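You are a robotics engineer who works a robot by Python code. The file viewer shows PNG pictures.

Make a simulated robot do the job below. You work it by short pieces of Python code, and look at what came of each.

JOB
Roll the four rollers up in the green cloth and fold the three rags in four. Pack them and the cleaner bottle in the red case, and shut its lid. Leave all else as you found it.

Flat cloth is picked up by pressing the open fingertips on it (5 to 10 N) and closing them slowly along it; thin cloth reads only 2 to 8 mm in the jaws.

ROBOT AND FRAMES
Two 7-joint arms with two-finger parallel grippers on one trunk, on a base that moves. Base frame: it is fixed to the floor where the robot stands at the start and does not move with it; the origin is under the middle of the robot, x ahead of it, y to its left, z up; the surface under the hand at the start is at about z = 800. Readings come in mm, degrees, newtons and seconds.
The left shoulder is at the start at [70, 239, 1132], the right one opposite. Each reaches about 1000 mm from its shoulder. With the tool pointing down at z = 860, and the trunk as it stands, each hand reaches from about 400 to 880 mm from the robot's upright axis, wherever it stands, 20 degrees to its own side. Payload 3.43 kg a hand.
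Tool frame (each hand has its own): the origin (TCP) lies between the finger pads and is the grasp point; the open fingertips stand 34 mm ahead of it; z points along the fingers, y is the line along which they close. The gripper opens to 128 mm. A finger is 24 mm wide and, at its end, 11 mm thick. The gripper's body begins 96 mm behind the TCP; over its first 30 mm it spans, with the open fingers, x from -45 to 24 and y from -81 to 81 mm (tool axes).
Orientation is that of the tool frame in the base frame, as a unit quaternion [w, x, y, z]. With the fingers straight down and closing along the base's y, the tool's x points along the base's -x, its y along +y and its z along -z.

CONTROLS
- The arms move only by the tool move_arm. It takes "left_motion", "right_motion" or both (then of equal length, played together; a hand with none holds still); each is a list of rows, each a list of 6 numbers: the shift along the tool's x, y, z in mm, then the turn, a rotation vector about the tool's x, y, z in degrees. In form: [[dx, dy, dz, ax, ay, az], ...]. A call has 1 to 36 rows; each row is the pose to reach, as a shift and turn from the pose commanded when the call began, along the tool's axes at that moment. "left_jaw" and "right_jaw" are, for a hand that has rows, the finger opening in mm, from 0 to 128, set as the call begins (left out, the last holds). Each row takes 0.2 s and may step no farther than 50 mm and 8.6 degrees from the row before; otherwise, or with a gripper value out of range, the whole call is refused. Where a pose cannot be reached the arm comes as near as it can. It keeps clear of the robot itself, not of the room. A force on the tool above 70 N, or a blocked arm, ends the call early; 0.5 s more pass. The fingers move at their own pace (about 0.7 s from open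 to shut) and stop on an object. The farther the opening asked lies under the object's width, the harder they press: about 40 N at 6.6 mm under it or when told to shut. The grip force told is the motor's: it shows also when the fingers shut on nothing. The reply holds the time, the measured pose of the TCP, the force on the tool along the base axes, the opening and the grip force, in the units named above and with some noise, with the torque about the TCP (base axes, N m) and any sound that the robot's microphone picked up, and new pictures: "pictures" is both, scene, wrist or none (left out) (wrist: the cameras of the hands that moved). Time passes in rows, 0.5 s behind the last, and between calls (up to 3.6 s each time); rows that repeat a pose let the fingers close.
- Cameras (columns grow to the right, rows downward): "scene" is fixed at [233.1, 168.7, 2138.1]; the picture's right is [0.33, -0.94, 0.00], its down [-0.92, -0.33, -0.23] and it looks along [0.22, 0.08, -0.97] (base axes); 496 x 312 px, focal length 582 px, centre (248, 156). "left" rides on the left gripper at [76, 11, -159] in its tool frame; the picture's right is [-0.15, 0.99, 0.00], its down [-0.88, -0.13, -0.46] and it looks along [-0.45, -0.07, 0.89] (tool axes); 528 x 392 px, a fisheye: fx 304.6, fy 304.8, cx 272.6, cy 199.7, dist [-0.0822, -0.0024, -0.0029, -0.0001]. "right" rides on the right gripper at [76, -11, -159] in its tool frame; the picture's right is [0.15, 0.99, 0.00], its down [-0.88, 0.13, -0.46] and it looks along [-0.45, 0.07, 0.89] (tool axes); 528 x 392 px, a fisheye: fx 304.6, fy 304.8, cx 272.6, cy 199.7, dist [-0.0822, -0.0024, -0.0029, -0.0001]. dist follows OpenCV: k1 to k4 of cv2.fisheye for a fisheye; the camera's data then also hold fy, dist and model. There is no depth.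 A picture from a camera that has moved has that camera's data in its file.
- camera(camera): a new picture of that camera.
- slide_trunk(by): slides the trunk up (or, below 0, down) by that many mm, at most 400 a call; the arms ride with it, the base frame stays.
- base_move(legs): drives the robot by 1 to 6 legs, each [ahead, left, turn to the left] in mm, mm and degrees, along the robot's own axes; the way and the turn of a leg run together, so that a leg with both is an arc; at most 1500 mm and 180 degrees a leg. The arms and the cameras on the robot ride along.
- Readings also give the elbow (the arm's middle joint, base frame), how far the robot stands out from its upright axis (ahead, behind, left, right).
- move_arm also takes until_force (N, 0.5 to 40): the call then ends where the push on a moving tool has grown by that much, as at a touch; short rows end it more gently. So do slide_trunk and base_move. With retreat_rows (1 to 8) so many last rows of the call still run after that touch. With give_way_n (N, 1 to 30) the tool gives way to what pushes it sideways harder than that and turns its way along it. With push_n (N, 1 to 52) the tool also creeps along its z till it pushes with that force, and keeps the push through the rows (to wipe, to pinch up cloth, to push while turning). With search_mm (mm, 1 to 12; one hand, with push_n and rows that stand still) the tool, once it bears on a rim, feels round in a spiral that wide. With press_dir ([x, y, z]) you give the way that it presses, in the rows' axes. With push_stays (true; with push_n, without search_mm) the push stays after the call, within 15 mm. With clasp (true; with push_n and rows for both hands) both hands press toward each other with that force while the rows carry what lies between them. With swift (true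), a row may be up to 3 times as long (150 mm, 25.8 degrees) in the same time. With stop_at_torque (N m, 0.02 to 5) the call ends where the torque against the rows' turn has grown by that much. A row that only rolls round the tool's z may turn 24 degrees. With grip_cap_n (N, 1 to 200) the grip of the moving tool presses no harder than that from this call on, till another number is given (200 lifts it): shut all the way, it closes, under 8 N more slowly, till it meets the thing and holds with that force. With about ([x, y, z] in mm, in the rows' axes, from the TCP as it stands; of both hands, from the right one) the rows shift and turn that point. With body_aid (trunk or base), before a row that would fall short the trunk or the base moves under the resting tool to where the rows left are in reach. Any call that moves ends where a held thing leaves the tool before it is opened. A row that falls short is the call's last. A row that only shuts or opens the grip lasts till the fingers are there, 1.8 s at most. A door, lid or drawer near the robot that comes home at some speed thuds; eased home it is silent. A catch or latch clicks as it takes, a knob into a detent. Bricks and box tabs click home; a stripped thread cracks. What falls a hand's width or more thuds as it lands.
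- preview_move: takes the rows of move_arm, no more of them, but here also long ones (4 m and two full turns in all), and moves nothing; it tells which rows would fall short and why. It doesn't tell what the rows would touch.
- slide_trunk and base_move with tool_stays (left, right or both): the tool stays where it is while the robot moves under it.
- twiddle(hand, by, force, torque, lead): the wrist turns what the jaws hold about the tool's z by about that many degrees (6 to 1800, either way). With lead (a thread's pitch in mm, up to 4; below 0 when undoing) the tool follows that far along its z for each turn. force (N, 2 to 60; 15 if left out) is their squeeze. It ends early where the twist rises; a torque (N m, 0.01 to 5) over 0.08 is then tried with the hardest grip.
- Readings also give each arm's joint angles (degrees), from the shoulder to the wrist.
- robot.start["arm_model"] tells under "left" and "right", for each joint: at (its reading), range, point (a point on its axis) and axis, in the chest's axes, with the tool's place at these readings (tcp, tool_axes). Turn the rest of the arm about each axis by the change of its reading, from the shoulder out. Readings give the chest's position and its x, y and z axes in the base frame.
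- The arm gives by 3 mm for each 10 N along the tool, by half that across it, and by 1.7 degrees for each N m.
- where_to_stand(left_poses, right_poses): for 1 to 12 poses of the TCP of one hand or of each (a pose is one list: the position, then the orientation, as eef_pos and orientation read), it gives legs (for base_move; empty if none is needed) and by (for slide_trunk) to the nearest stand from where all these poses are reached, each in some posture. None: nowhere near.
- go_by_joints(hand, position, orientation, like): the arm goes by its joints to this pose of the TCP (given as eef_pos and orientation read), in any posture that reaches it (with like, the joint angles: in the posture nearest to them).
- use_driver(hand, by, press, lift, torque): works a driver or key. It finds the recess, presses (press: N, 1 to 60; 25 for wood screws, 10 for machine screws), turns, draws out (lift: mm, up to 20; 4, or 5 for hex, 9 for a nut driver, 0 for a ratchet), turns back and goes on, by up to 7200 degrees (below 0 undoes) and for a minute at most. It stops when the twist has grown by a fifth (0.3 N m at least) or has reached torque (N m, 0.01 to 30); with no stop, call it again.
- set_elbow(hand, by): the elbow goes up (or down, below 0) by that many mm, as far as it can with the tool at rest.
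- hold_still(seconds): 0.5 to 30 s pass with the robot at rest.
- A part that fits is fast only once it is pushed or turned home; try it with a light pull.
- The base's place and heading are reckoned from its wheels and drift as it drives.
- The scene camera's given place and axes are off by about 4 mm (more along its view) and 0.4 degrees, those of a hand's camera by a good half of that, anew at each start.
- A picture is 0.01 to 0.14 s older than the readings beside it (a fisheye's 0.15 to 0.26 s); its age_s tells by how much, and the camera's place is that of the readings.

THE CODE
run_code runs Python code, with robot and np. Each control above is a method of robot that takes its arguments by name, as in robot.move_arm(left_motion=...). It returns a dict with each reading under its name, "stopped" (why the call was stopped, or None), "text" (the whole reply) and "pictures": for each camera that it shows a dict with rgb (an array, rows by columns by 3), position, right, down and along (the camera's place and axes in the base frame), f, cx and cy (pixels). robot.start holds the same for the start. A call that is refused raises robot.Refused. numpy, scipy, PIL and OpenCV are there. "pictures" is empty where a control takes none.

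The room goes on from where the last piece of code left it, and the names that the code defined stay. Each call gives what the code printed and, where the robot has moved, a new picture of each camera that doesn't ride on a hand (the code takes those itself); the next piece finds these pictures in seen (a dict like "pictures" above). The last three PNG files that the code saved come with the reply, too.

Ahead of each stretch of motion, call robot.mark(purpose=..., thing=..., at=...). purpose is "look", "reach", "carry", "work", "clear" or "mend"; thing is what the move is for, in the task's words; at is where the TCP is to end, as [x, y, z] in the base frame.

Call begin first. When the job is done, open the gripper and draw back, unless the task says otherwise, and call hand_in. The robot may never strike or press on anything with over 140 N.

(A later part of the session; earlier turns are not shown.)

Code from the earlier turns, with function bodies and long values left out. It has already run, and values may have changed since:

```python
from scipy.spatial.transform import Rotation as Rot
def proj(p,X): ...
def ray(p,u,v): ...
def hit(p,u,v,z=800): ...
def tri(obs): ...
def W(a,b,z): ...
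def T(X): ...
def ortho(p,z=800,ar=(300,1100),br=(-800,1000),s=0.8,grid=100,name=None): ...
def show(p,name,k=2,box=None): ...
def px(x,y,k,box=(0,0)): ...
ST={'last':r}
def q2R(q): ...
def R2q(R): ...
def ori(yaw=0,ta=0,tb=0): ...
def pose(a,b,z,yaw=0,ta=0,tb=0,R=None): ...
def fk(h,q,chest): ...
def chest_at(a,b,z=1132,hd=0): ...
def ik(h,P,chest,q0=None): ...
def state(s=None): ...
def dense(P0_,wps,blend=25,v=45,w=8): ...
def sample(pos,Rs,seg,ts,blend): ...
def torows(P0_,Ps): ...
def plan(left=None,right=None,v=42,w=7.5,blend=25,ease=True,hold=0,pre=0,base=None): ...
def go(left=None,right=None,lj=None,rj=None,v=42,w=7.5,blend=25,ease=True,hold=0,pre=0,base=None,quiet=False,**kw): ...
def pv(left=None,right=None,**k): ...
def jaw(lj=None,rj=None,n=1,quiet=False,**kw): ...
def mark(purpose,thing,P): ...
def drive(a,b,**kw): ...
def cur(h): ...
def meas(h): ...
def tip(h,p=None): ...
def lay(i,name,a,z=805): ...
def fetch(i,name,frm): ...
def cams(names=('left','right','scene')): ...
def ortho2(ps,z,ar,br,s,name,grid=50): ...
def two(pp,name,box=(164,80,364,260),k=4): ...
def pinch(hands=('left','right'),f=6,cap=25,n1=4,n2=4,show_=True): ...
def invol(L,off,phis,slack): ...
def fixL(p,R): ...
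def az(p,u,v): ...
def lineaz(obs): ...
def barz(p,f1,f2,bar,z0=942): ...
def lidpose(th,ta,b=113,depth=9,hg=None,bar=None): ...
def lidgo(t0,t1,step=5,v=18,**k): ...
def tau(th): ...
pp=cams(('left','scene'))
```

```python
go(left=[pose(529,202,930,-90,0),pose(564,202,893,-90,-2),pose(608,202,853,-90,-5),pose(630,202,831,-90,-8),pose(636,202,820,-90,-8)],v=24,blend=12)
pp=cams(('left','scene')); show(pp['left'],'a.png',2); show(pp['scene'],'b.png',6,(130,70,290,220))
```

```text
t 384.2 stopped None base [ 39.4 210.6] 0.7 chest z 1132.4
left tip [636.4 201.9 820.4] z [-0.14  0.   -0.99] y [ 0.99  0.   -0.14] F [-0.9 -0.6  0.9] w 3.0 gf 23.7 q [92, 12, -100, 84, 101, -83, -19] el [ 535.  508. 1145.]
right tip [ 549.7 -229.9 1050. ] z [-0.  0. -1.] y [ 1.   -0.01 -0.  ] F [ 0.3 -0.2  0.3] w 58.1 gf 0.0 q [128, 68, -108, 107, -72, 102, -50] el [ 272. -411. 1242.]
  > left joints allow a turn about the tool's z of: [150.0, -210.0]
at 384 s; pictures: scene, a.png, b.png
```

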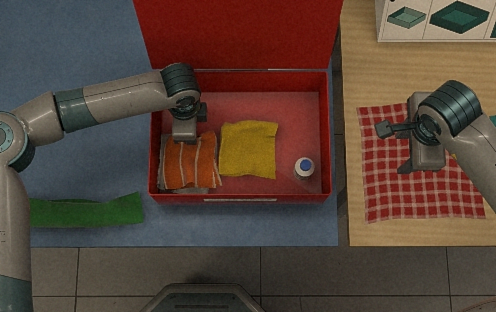

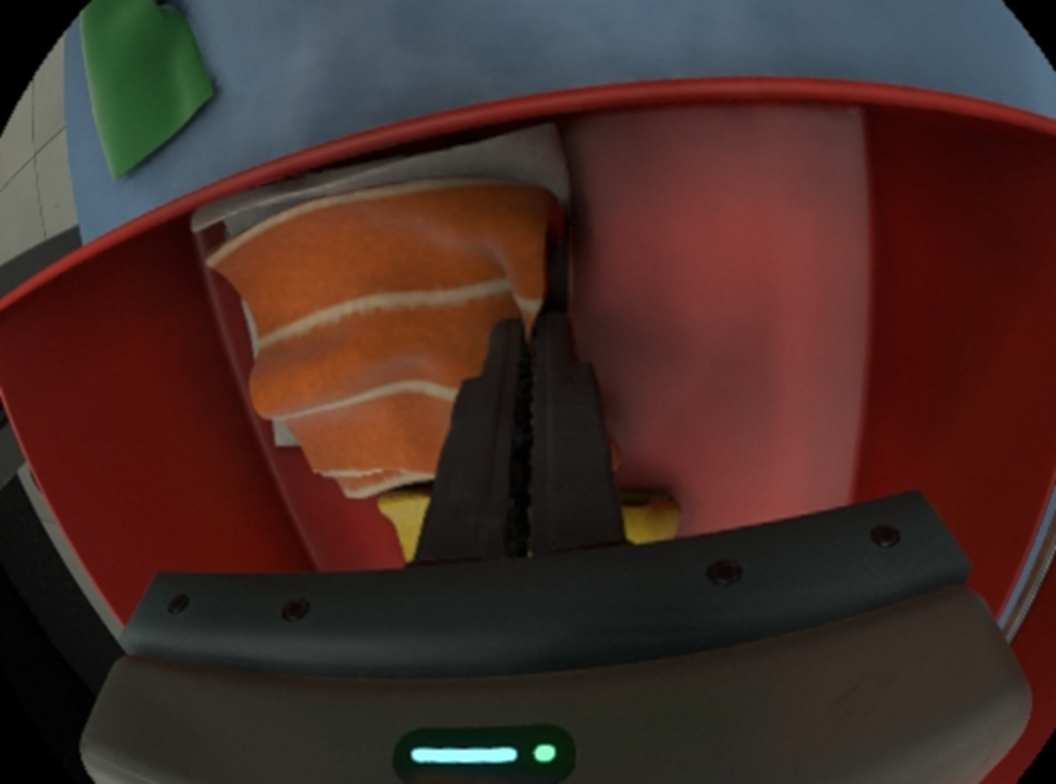

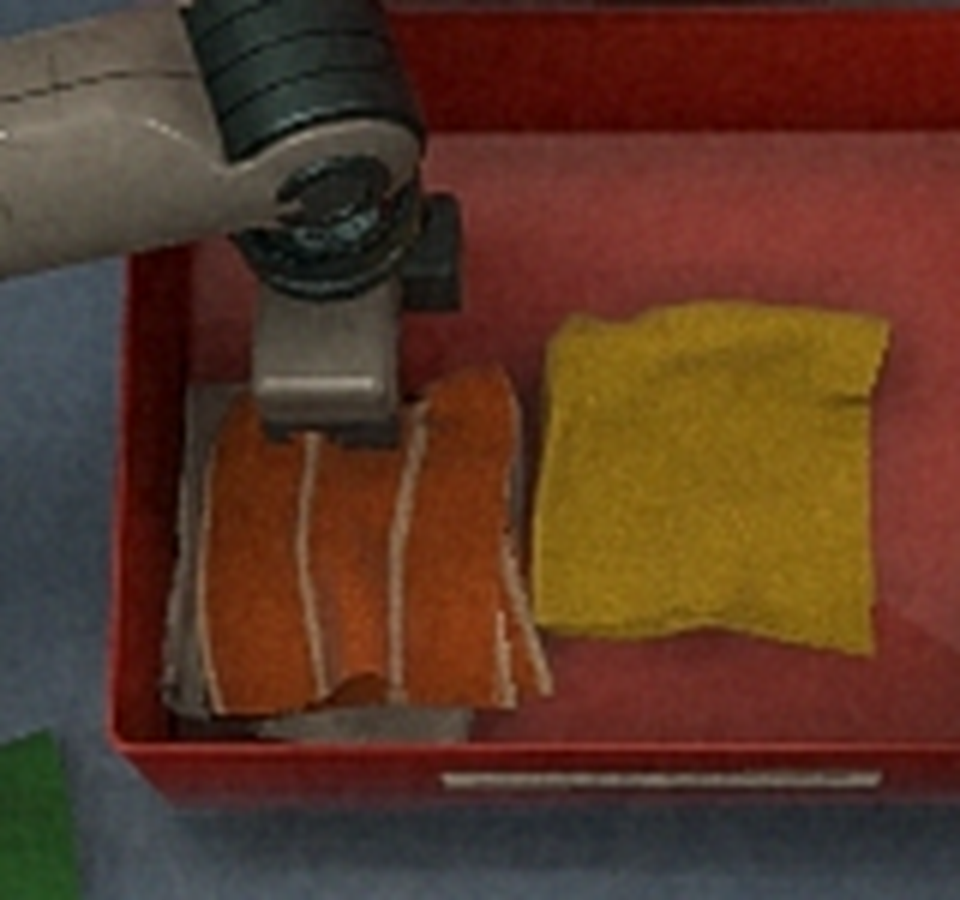

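```python
mark('clear','orange rag',pose(655,202,965,-90))
go(left=[pose(653,202,824,-90,-3),pose(658,202,852,-90,0),pose(640,202,965,-90,0)],lj=16,pre=1,v=26,blend=10)
pp=cams(('left','scene')); show(pp['left'],'a.png',2); show(pp['scene'],'b.png',6,(130,70,290,220))
ortho(pp['left'],815,(470,790),(-20,310),3,20,'c.png')
```

```text
t 386.7 stopped None base [ 39.4 210.6] 0.7 chest z 1132.1
left tip [640.3 202.4 965.1] z [-0. -0. -1.] y [ 1.  0. -0.] F [-0.3  0.   0.2] w 16.0 gf 0.1 q [105, 14, -96, 90, 104, -88, -15] el [ 519.  523. 1240.]
right tip [ 549.9 -229.9 1049.9] z [-0.  0. -1.] y [ 1.   -0.01 -0.  ] F [-0.  -0.7  0.3] w 58.1 gf 0.1 q [128, 68, -108, 107, -72, 102, -50] el [ 272. -411. 1242.]
  > left joints allow a turn about the tool's z of: [150.0, -220.0]
at 387 s; pictures: scene, a.png, b.png, c.png
```

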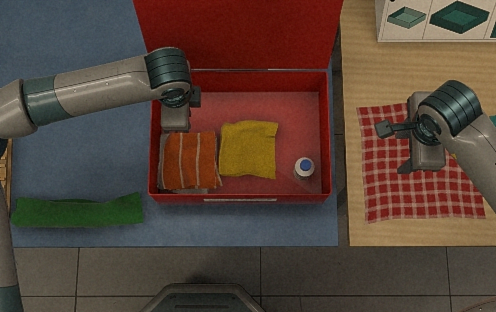

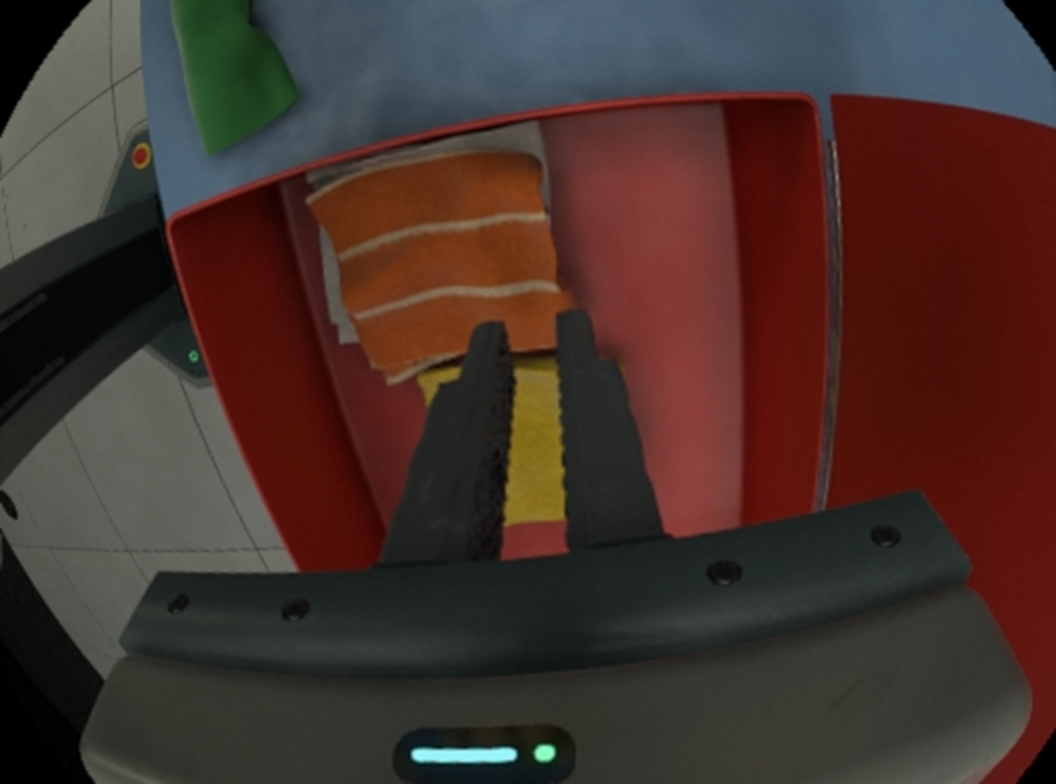

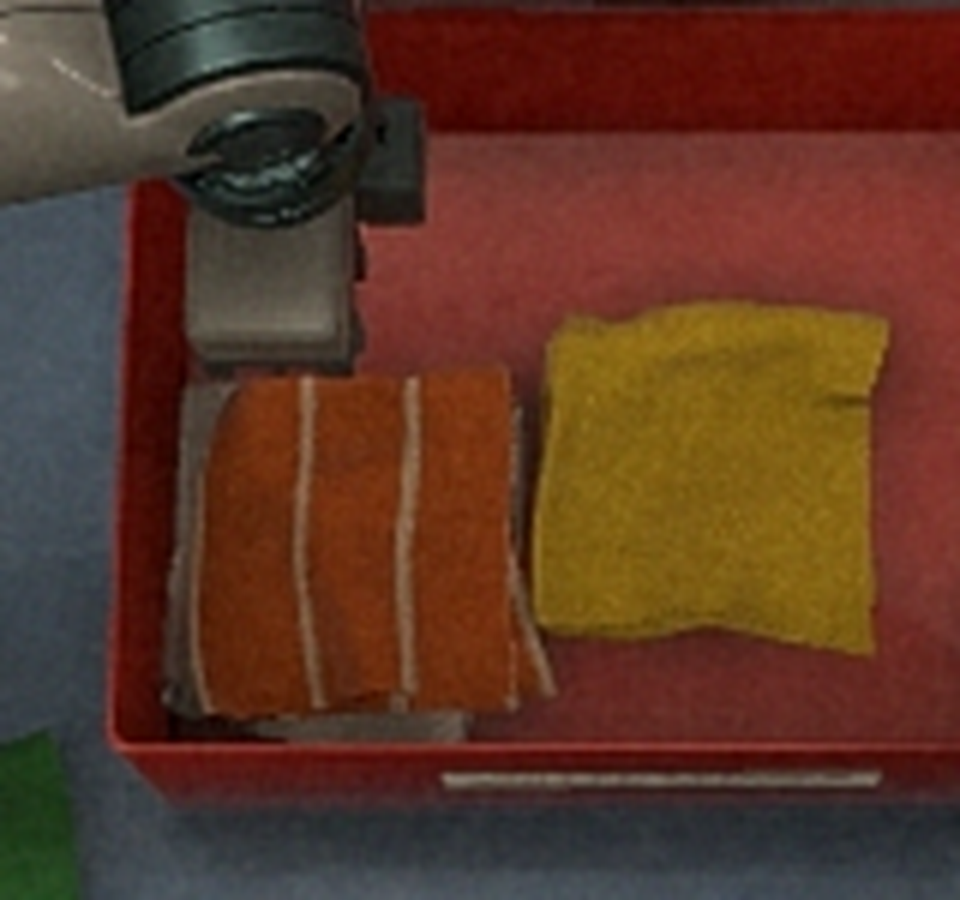

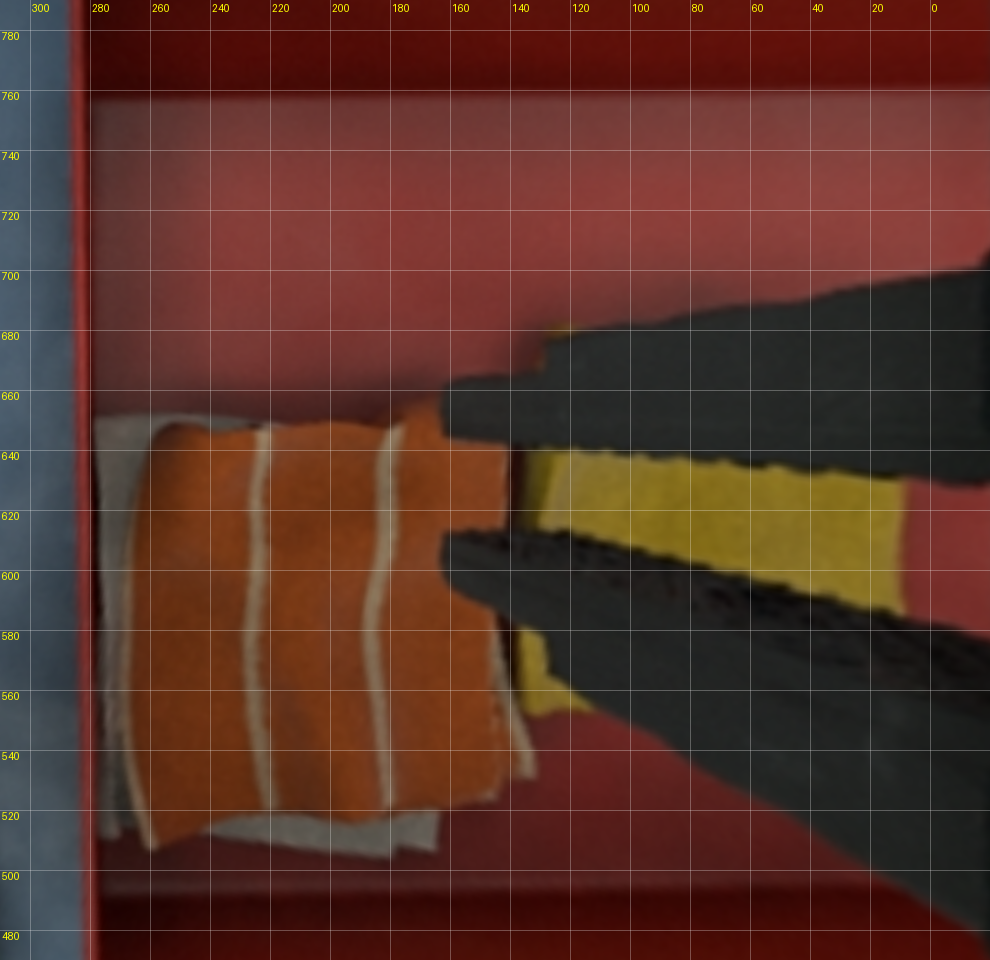

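```python
mark('reach','roll of rollers in green cloth',pose(460,466,806,-90))
go(left=[pose(590,300,985,-90),pose(490,440,950,-90),pose(460,466,885,-90)],lj=86,blend=45)
pp=cams(('left','scene')); show(pp['left'],'a.png',2)
ortho(pp['left'],825,(390,560),(290,640),3.2,20,'c.png')
ortho(pp['scene'],825,(390,560),(290,640),3.2,20,'b.png')
```

```text
t 389.3 stopped None base [ 39.4 210.6] 0.7 chest z 1133.0
left tip [460.3 466.7 884.2] z [-0. -0. -1.] y [ 1.  0. -0.] F [0.2 0.  0.1] w 86.5 gf 0.1 q [102, 56, -100, 138, 94, -85, -10] el [ 366.  792. 1183.]
right tip [ 549.8 -229.6 1050. ] z [-0.  0. -1.] y [ 1.   -0.01 -0.  ] F [ 0.5 -0.5  0.4] w 58.1 gf 0.0 q [127, 68, -108, 106, -72, 102, -51] el [ 272. -411. 1242.]
  > left joints allow a turn about the tool's z of: [160.0, -180.0]
at 389 s; pictures: scene, a.png, c.png, b.png
```

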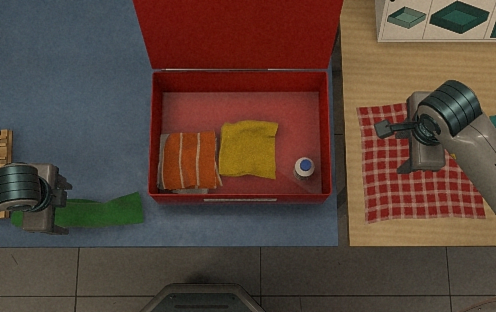

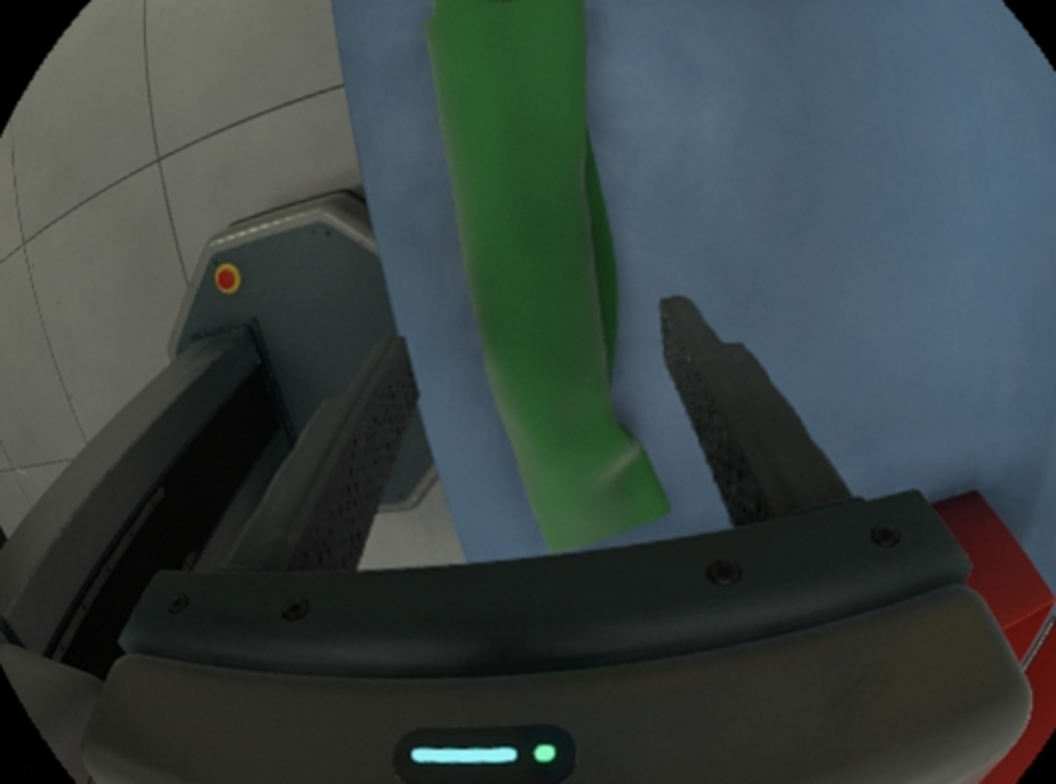

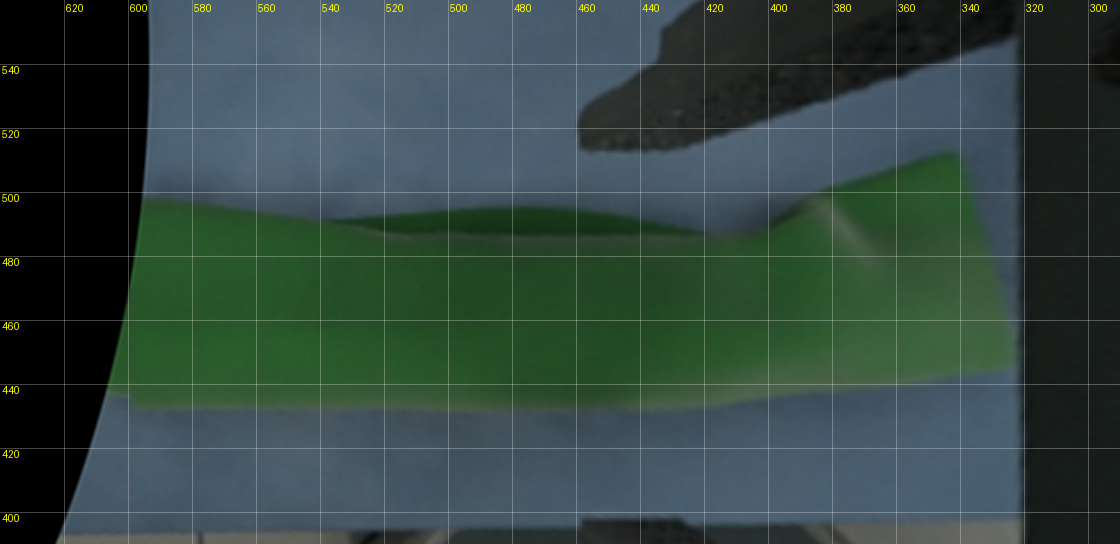

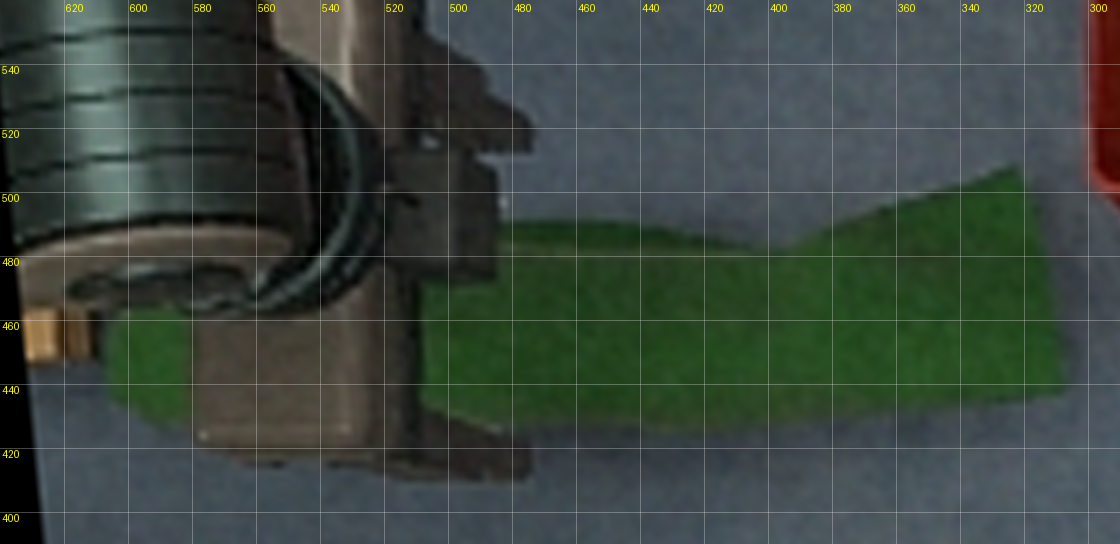

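```python
go(left=[pose(460,466,807,-90)],v=28)
jaw(lj=28,n=6,grip_cap_n=16)
pp=cams(('left',)); show(pp['left'],'a.png',2)
pv(left=[pose(460,466,900,-90),pose(520,470,1010,-60),pose(570,430,1040,0),pose(610,250,1045,70),pose(640,92,1030,90),pose(660,92,880,90,0),pose(716,92,815,90,18)])
```

```text
t 390.6 stopped None base [ 39.4 210.6] 0.7 chest z 1134.7
left tip [459.8 466.  807.3] z [-0. -0. -1.] y [ 1.  0. -0.] F [0.1 0.3 0.9] w 86.5 gf 0.1 q [94, 56, -106, 137, 82, -80, -9] el [ 375.  788. 1143.]
right tip [ 549.8 -229.3 1050. ] z [-0.  0. -1.] y [ 1.   -0.01 -0.  ] F [ 0.2 -0.2 -0.2] w 58.1 gf 0.1 q [127, 68, -108, 107, -72, 102, -51] el [ 272. -411. 1243.]
  > left joints allow a turn about the tool's z of: [160.0, -180.0]
t 393.7 stopped None base [ 39.4 210.6] 0.7 chest z 1134.7
left tip [460.2 466.  807.7] z [ 0.  0. -1.] y [ 1.   -0.01  0.  ] F [0.7 1.3 1.9] w 48.6 gf 15.4 q [94, 55, -106, 137, 82, -80, -9] el [ 376.  788. 1143.]
right tip [ 549.8 -229.4 1050. ] z [-0.  0. -1.] y [ 1.   -0.01 -0.  ] F [ 0.3 -0.2 -0.1] w 58.1 gf 0.1 q [127, 68, -108, 107, -72, 102, -51] el [ 272. -411. 1243.]
  > left joints allow a turn about the tool's z of: [160.0, -180.0]
left hand would fall short: row 29, 30, 31, 32, 33, 34, 35 (row 29: joint 7 at its end (1 is at the shoulder); short by 2.0 mm and 21.0 degrees; another posture of the arm reaches the last pose; with body_aid the robot looks for a place from which the rows are in reach)
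at 394 s; pictures: scene, a.png
```

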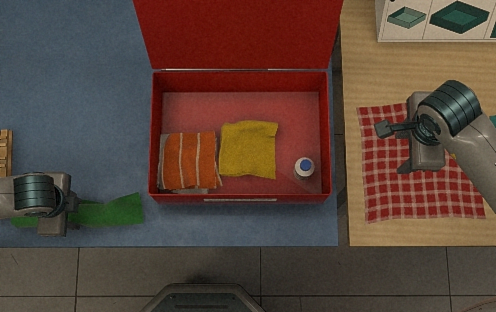

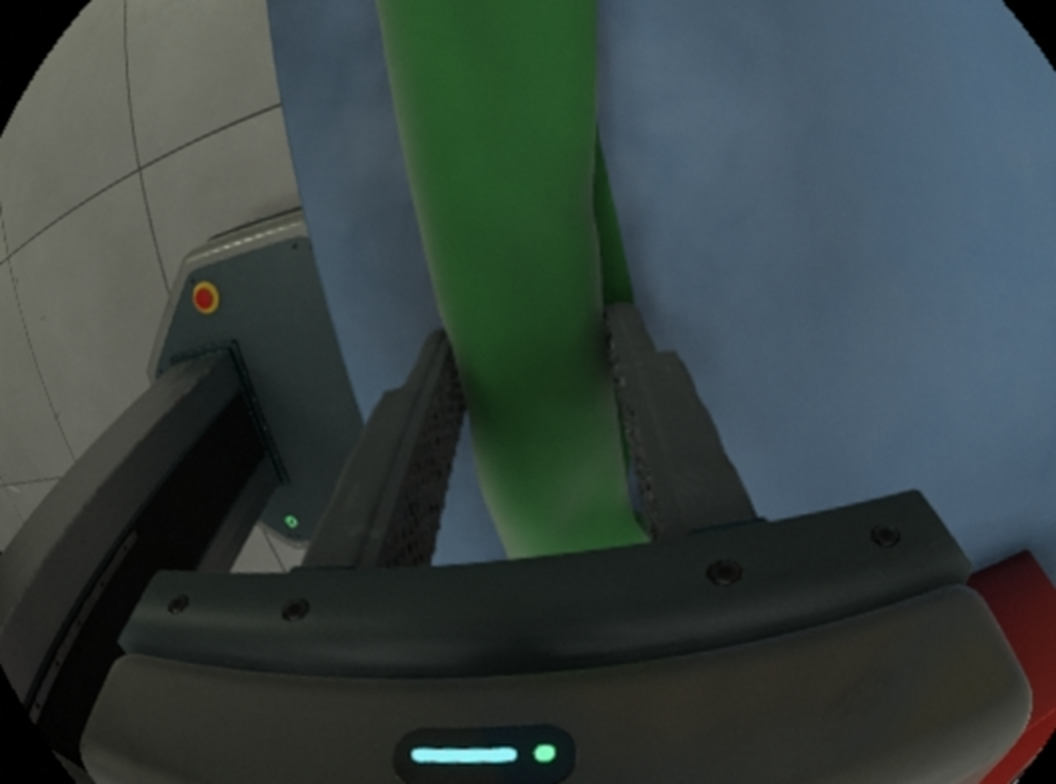

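```python
def trace(h,Ps,ch):
    q=np.array(ST['last'][h+'_joint angles'],float)
    P0=cur(h)
    for P in Ps:
        for s in np.linspace(0,1,6)[1:]:
            Q=(P0[0]*(1-s)+P[0]*s, Rot.from_rotvec((P[1]*P0[1].inv()).as_rotvec()*s)*P0[1])
            q,e,el=ik(h,Q,ch,q)
        print(tip(h,P).round(0),q,e,el); P0=P
ch=chest_at(39.4,210.6,1134,0.7)
trace('left',[pose(460,466,900,-90),pose(520,470,1010,-60),pose(570,430,1040,0),pose(610,250,1045,70),pose(640,92,1030,90),pose(660,92,880,90,0),pose(716,92,815,90,18)],ch)
print()
trace('left',[pose(460,466,900,-90),pose(520,470,1010,-120),pose(570,430,1040,-180),pose(610,250,1045,-250),pose(640,92,1030,-270),pose(660,92,880,90,0),pose(716,92,815,90,18)],ch)
pv(left=[pose(460,466,900,-90),pose(520,470,1010,-120),pose(570,430,1040,-180),pose(610,250,1045,-250),pose(640,92,1030,-270),pose(660,92,880,90,0),pose(716,92,815,90,18)])
```

```text
[460. 466. 900.] [ 103.   55. -100.  136.   96.  -85.  -11.] 0.0 [ 365.  790. 1193.]
[ 520.  470. 1010.] [114.  52. -97. 121. 109. -93.   9.] 0.0 [ 369.  771. 1252.]
[ 570.  430. 1040.] [ 119.   43. -102.  110.  113.  -90.   65.] 0.0 [ 400.  722. 1295.]
[ 610.  250. 1045.] [ 123.   17. -109.   94.  121.  -80.  139.] 0.0 [ 461.  551. 1355.]
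[ 640.   92. 1030.] [ 119.   -5. -110.   70.  126.  -81.  156.] 0.0 [ 481.  389. 1334.]
[660.  92. 880.] [ 108.   -7. -117.   72.  118.  -70.  158.] 0.0 [ 513.  379. 1253.]
[716.  92. 815.] [ 113.  -15. -138.   77.  112.  -43.  170.] 0.0 [ 491.  323. 1274.]

[460. 466. 900.] [ 103.   55. -100.  136.   96.  -85.  -11.] 0.0 [ 365.  790. 1193.]
[ 520.  470. 1010.] [110.  52. -92. 121. 108. -96. -50.] 0.0 [ 374.  772. 1237.]
[ 570.  430. 1040.] [ 107.   43.  -85.  110.  108. -101. -111.] 0.0 [ 422.  725. 1237.]
[ 610.  250. 1045.] [  94.   16.  -68.   94.   96. -113. -170.] 1.2 [ 522.  548. 1180.]
[ 640.   92. 1030.] [  97.   -0.  -75.   86.   90. -103. -170.] 72.9 [ 530.  424. 1199.]
[660.  92. 880.] [ 101.    0. -103.   89.   90.  -75. -170.] 71.0 [ 528.  427. 1209.]
[716.  92. 815.] [ 111.  -11. -132.   85.   90.  -47. -170.] 30.1 [ 504.  352. 1264.]
left hand would fall short: row 26, 27, 28, 29, 30, 31, 32, 33, 34, 35 (row 26: joint 6, 7 at its end (1 is at the shoulder); short by 35.0 mm and 5.0 degrees; another posture of the arm reaches the last pose; with body_aid the robot looks for a place from which the rows are in reach)
at 394 s; pictures: scene
```

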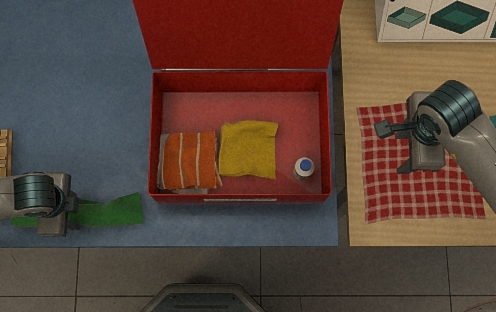

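```python
def trace2(h,Ps,ch,q,P0=None,pr=True):
    P0=P0 or Ps[0]; out=[]
    for P in Ps:
        for s in np.linspace(0,1,5)[1:]:
            Q=(P0[0]*(1-s)+P[0]*s, Rot.from_rotvec((P[1]*P0[1].inv()).as_rotvec()*s)*P0[1])
            q,e,el=ik(h,Q,ch,q)
        if pr: print('  ',tip(h,P).round(0),q,e,el)
        P0=P
    return q
for (a,b) in [(39,110),(39,40),(0,110),(110,-40),(110,-100)]:
    print(a,b); ch=chest_at(a,b,1134,0.7)
    trace2('left',[pose(530,b+250,1030,-50),pose(570,b+170,1040,10),pose(610,150,1045,70),pose(640,92,1030,90),pose(645,92,868,90,0),pose(715,92,813,90,18)],ch,np.array([114,52,-97,121,109,-93,9.]))
print('lid')
for h,a,b,q in [('left',116,-40,[110,30,-100,40,110,-100,-30]),('left',116,40,[110,30,-100,40,110,-100,-30]),('right',116,210,[110,30,-100,40,-110,100,-30]),('right',116,350,[110,30,-100,40,-110,100,-30])]:
    print(h,a,b); ch=chest_at(a,b,1310,0.7)
    q=np.array(q,float) if h=='left' else np.array(ST['last']['right_joint angles'],float)
    trace2(h,[pose(650,113,1262,-90),pose(853,113,1240,-90,-8)]+[lidpose(t,tau(t),depth=13) for t in (103,80,50,20,0)],ch,q)
```

```text
39 110
   [ 530.  360. 1030.] [116.  49. -97. 118. 111. -94.  18.] 0.0 [ 375.  659. 1267.]
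   [ 570.  280. 1040.] [ 120.   36. -104.  109.  115.  -87.   79.] 0.0 [ 420.  583. 1314.]
   [ 610.  150. 1045.] [ 124.   17. -111.   94.  122.  -79.  138.] 0.0 [ 458.  449. 1360.]
   [ 640.   92. 1030.] [ 123.    7. -114.   84.  126.  -77.  154.] 0.0 [ 472.  380. 1357.]
   [645.  92. 868.] [ 111.    5. -122.   88.  115.  -63.  160.] 0.0 [ 511.  369. 1277.]
   [715.  92. 813.] [ 118.   -7. -145.   89.  109.  -35.  170.] 2.9 [ 493.  286. 1309.]
39 40
   [ 530.  290. 1030.] [116.  49. -97. 118. 111. -94.  18.] 0.0 [ 375.  589. 1267.]
   [ 570.  210. 1040.] [ 120.   36. -104.  109.  115.  -87.   79.] 0.0 [ 420.  513. 1314.]
   [ 610.  150. 1045.] [ 125.   25. -112.   99.  120.  -80.  134.] 0.0 [ 439.  439. 1355.]
   [ 640.   92. 1030.] [ 123.   16. -115.   90.  123.  -78.  153.] 0.0 [ 463.  375. 1355.]
   [645.  92. 868.] [ 111.   15. -122.   94.  111.  -64.  158.] 0.0 [ 503.  367. 1275.]
   [715.  92. 813.] [  92.   20. -103.   96.   72.  -74.  170.] 0.0 [ 518.  403. 1141.]
0 110
   [ 530.  360. 1030.] [115.  47. -97. 111. 110. -94.  13.] 0.0 [ 352.  645. 1265.]
   [ 570.  280. 1040.] [ 119.   34. -104.  102.  114.  -88.   74.] 0.0 [ 394.  569. 1309.]
   [ 610.  150. 1045.] [ 121.   15. -111.   86.  122.  -82.  133.] 0.0 [ 431.  435. 1346.]
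   [ 640.   92. 1030.] [ 120.    5. -114.   75.  125.  -81.  149.] 0.0 [ 445.  366. 1337.]
   [645.  92. 868.] [ 109.    4. -121.   79.  116.  -67.  154.] 0.0 [ 478.  361. 1258.]
   [715.  92. 813.] [ 107.    1. -130.   81.   96.  -50.  167.] 0.0 [ 482.  341. 1244.]
110 -40
   [ 530.  210. 1030.] [119.  53. -96. 130. 115. -92.  26.] 0.0 [ 419.  528. 1273.]
   [ 570.  130. 1040.] [ 125.   39. -104.  122.  117.  -84.   87.] 0.0 [ 466.  451. 1331.]
   [ 610.  150. 1045.] [ 131.   38. -115.  115.  120.  -80.  137.] 0.0 [ 451.  446. 1357.]
   [ 640.   92. 1030.] [ 129.   28. -118.  109.  121.  -75.  157.] 0.0 [ 485.  384. 1373.]
   [645.  92. 868.] [ 116.   26. -125.  113.  105.  -61.  165.] 0.0 [ 537.  372. 1295.]
   [715.  92. 813.] [ 121.   15. -145.  110.   94.  -36.  170.] 26.8 [ 548.  300. 1327.]
110 -100
   [ 530.  150. 1030.] [119.  53. -96. 130. 115. -92.  26.] 0.0 [ 419.  468. 1273.]
   [ 570.   70. 1040.] [ 125.   39. -104.  122.  117.  -84.   87.] 0.0 [ 466.  391. 1331.]
   [ 610.  150. 1045.] [ 131.   46. -116.  116.  118.  -84.  131.] 0.0 [ 423.  431. 1336.]
   [ 640.   92. 1030.] [ 129.   36. -118.  111.  119.  -78.  153.] 0.0 [ 463.  375. 1354.]
   [645.  92. 868.] [ 116.   35. -126.  115.  103.  -63.  160.] 0.0 [ 511.  367. 1282.]
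   [715.  92. 813.] [  92.   41. -104.  117.   68.  -74.  170.] 0.0 [ 518.  402. 1143.]
lid
left 116 -40
   [ 650.  113. 1262.] [117.  34. -93. 105. 115. -96. -19.] 0.0 [ 512.  418. 1482.]
   [ 853.  113. 1240.] [ 108.   10.  -98.   41.  109. -107.  -59.] 0.0 [ 590.  251. 1438.]
   [ 841.  113. 1150.] [ 100.   10.  -99.   40.  110. -106.  -60.] 0.0 [ 603.  249. 1385.]
   [ 750.  113. 1163.] [105.  25. -97.  79. 112. -99. -37.] 0.0 [ 570.  359. 1410.]
   [ 635.  113. 1126.] [105.  35. -97. 109. 109. -90. -18.] 0.0 [ 539.  424. 1403.]
   [ 555.  113. 1036.] [  98.   38. -101.  129.   95.  -81.   -1.] 0.0 [ 533.  445. 1357.]
   [532. 113. 958.] [  90.   38. -107.  134.   79.  -78.    7.] 0.0 [ 538.  442. 1305.]
left 116 40
   [ 650.  113. 1262.] [117.  24. -93. 101. 116. -94. -14.] 0.0 [ 541.  431. 1496.]
   [ 853.  113. 1240.] [ 107.    0.  -98.   32.  111. -107.  -58.] 0.0 [ 593.  256. 1436.]
   [ 841.  113. 1150.] [ 100.   -0.  -99.   31.  111. -107.  -59.] 0.0 [ 606.  253. 1381.]
   [ 750.  113. 1163.] [104.  16. -97.  74. 113. -97. -33.] 0.0 [ 589.  376. 1413.]
   [ 635.  113. 1126.] [105.  25. -97. 105. 110. -87. -12.] 0.0 [ 571.  435. 1411.]
   [ 555.  113. 1036.] [  99.   26. -102.  124.   96.  -78.    6.] 0.0 [ 576.  445. 1370.]
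   [532. 113. 958.] [  92.   24. -108.  129.   81.  -75.   15.] 0.0 [ 584.  434. 1319.]
right 116 210
   [ 650.  113. 1262.] [ 124.   28. -102.  103.  -60.   88.  -18.] 0.0 [ 519. -199. 1525.]
   [ 853.  113. 1240.] [ 110.    6. -106.   39.  -62.  104.  -57.] 0.0 [ 594.  -39. 1452.]
   [ 841.  113. 1150.] [ 103.    6. -107.   39.  -62.  103.  -57.] 0.0 [ 609.  -37. 1397.]
   [ 750.  113. 1163.] [ 110.   20. -106.   78.  -61.   92.  -36.] 0.0 [ 580. -143. 1443.]
   [ 635.  113. 1126.] [ 112.   28. -108.  108.  -65.   81.  -16.] 0.0 [ 556. -200. 1451.]
   [ 555.  113. 1036.] [ 108.   29. -113.  127.  -81.   69.    3.] 0.0 [ 563. -204. 1422.]
   [532. 113. 958.] [ 101.   27. -119.  132.  -99.   66.   15.] 0.0 [ 581. -190. 1370.]
right 116 350
   [ 650.  113. 1262.] [ 126.   45. -105.  107.  -63.   94.  -29.] 0.0 [ 460. -164. 1495.]
   [ 853.  113. 1240.] [ 112.   20. -108.   47.  -65.  104.  -64.] 0.0 [ 5.770e+02 -1.000e+00  1.454e+03]
   [ 841.  113. 1150.] [ 104.   20. -108.   46.  -65.  104.  -65.] 0.0 [ 593.    0. 1401.]
   [ 750.  113. 1163.] [ 110.   35. -107.   82.  -65.   96.  -45.] 0.0 [ 540. -102. 1431.]
   [ 635.  113. 1126.] [ 112.   46. -107.  112.  -69.   87.  -28.] 0.0 [ 490. -171. 1422.]
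   [ 555.  113. 1036.] [ 106.   52. -111.  132.  -85.   78.  -12.] 0.0 [ 472. -202. 1379.]
   [532. 113. 958.] [  97.   52. -116.  137. -102.   73.   -4.] 0.0 [ 477. -204. 1332.]
at 394 s; pictures: none, as the robot has not moved
```

```python
base_=[pose(460,466,900,-90),pose(520,470,1010,-60),pose(570,430,1040,0),pose(610,250,1045,60)]
for yw,ta,a,b in [(90,0,690,100),(85,0,690,100),(85,8,700,100),(85,12,708,100),(82,14,710,100),(80,16,710,110)]:
    print(yw,ta,end=' '); pv(left=base_+[pose(640,b,1030,yw),pose(645,b,868,yw,0),pose(a,b,815,yw,ta)])
r=robot.where_to_stand(left_poses=[[*P[0].round(1),*np.roll(P[1].as_quat(),1).round(4)] for P in [pose(645,92,868,90,0),pose(715,92,813,90,18)]]); print(r['text'])
```

```text
90 0 left hand would fall short: row 27, 28, 29, 30, 31, 32, 33 (row 27: joint 7 at its end (1 is at the shoulder); short by 2.0 mm and 21.0 degrees; another posture of the arm reaches the last pose; with body_aid the robot looks for a place from which the rows are in reach)
85 0 every row is in reach
85 8 every row is in reach
85 12 every row is in reach
82 14 every row is in reach
80 16 every row is in reach
legs: [[0.0, -75.0, 0.0]]
by: 0.0
at 394 s; pictures: scene
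```

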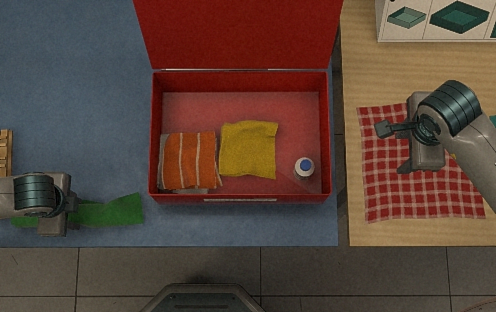

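```python
for yw,ta,a,b in [(89,0,690,100),(88,0,690,100),(87,0,690,100),(88,18,715,100),(87,18,715,100),(86,18,715,100),(85,18,715,100),(84,18,715,100),(83,18,715,100),(82,18,715,100),(85,16,713,100),(85,21,715,100),(83,21,715,100)]:
    r=robot.preview_move(**plan(base_+[pose(640,b,1030,yw),pose(645,b,868,yw,0),pose(a,b,815,yw,ta)])); print(yw,ta,r['text'][:150])
```

```text
89 0 every row is in reach
88 0 every row is in reach
87 0 every row is in reach
88 18 every row is in reach
87 18 every row is in reach
86 18 every row is in reach
85 18 every row is in reach
84 18 every row is in reach
83 18 every row is in reach
82 18 every row is in reach
85 16 every row is in reach
85 21 every row is in reach
83 21 every row is in reach
at 394 s; pictures: scene
```

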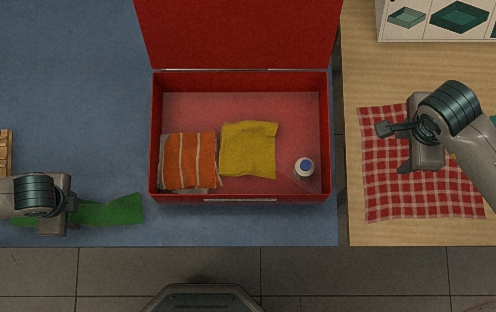

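```python
mark('carry','roll of rollers in green cloth',pose(715,97,813,88,18))
go(left=[pose(458,466,850,-90),pose(470,468,930,-85),pose(520,470,1005,-55),pose(570,430,1035,0)],v=30,w=6.5,blend=35)
pp=cams(('left','scene')); show(pp['left'],'a.png',2); show(pp['scene'],'b.png',5,(0,70,180,270))
```

```text
t 395.0 stopped stopped in row 5 (left hand): the held thing left the tool; the commanded pose is now the measured one base [ 39.4 210.6] 0.7 chest z 1132.1
left tip [466.5 467.4 904. ] z [ 0.   -0.01 -1.  ] y [1.   0.06 0.  ] F [-0.5  0.1 -0.1] w 33.1 gf 0.1 q [105, 56, -100, 136, 97, -86, -8] el [ 363.  792. 1195.]
right tip [ 549.7 -229.5 1050.1] z [-0.  0. -1.] y [ 1.   -0.01 -0.  ] F [-0.1 -0.8  0. ] w 58.1 gf 0.1 q [127, 68, -108, 106, -72, 102, -51] el [ 272. -411. 1241.]
  > left joints allow a turn about the tool's z of: [160.0, -180.0]
  > stopped in row 5 (left hand): the held thing left the tool; the commanded pose is now the measured one
at 395 s; pictures: scene, a.png, b.png
```

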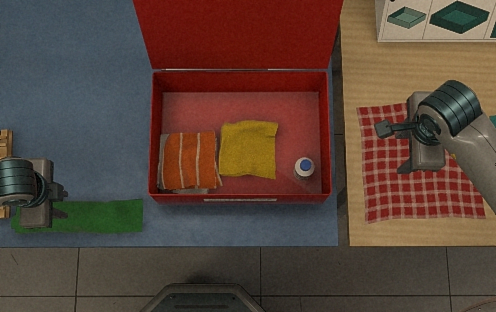

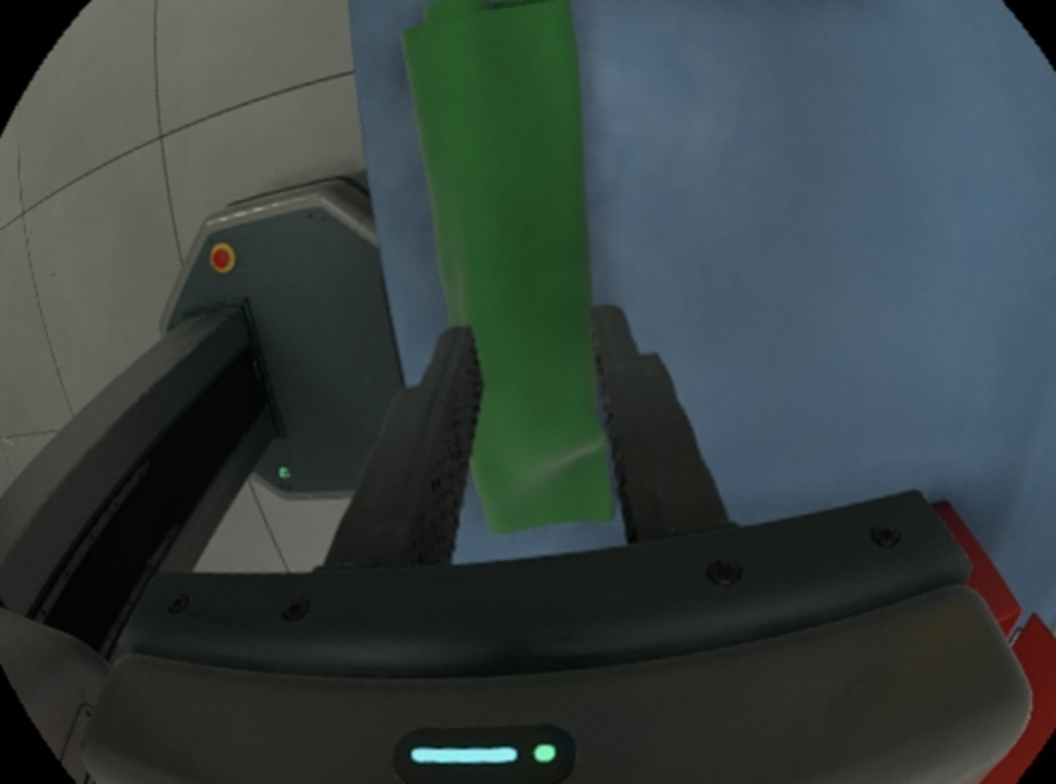

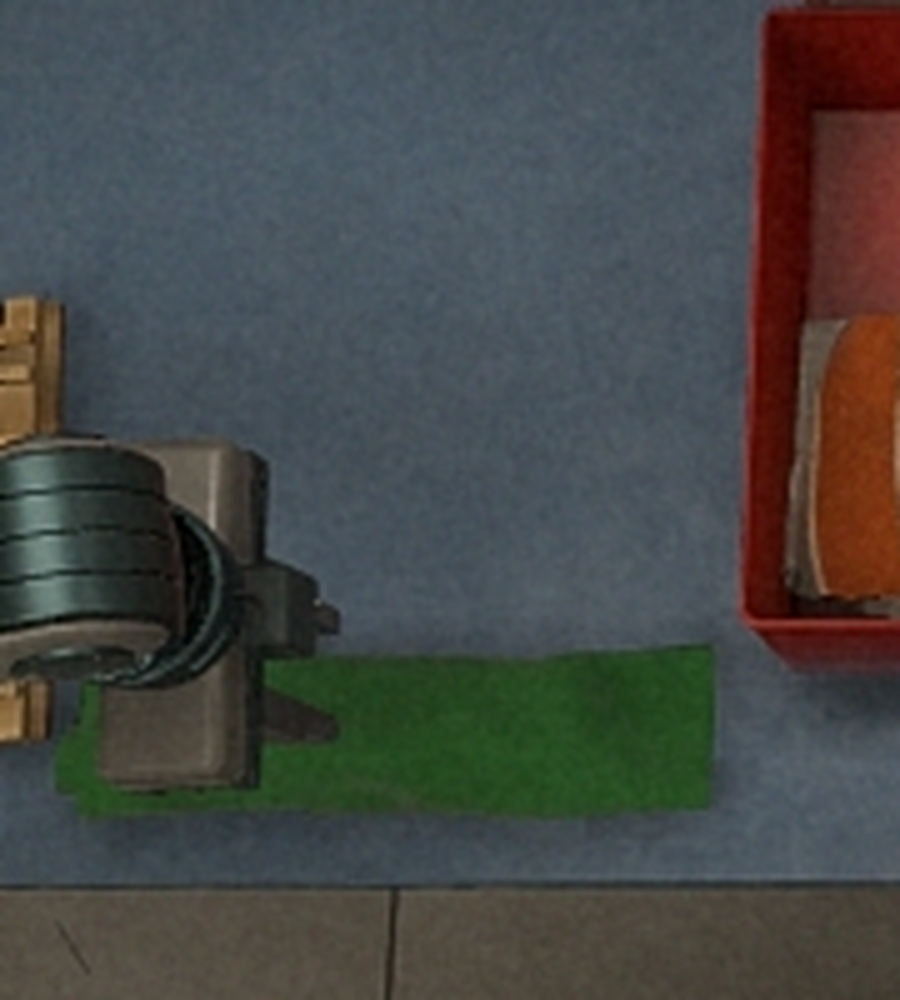

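```python
print(ST['last']['text'])
pp=cams(('left','scene')); show(pp['left'],'a.png',4,(150,0,380,280))
ortho(pp['left'],820,(370,560),(290,640),3.2,20,'c.png')
ortho(pp['scene'],820,(370,560),(290,640),3.2,20,'b.png')
PS1=pp
```

```text
t: 395.0
left_eef_pos: [283.2, 596.7, 938.0]
left_orientation: [0.003, 0.55, 0.835, -0.001]
left_force: [-0.5, -0.1, -0.1]
left_ft_torque: [0.0, -0.11, -0.02]
left_gripper_width: 33.1
left_gripper_force: 0.1
left_joint angles: [104.9, 56.5, -99.8, 136.2, 97.4, -85.6, -7.9]
left_elbow: [77.0, 868.0, 1195.0]
right_eef_pos: [595.0, -32.5, 1084.1]
right_orientation: [-0.002, 0.579, 0.815, -0.001]
right_force: [0.2, -0.8, 0.0]
right_ft_torque: [0.14, 0.05, 0.0]
right_gripper_width: 58.1
right_gripper_force: 0.1
right_joint angles: [127.4, 67.5, -108.0, 106.4, -71.8, 102.2, -50.7]
right_elbow: [394.0, -296.0, 1241.0]
left joints allow a turn about the tool's z of: [160.0, -180.0]
trunk travel left (down, up): [-613.0, 327.0]
robot x, y, heading: [-33.3, 211.6, 20.2]
stands out: [570.0, 300.0, 650.0, 700.0]
chest position: [-29.1, 213.4, 1132.1]
chest axes: [[0.9405, 0.3397, -0.0032], [-0.3397, 0.9405, 0.0005], [0.0032, 0.0006, 1.0]]
stopped in row 5 (left hand): the held thing left the tool; the commanded pose is now the measured one
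at 395 s; pictures: a.png, c.png, b.png
```

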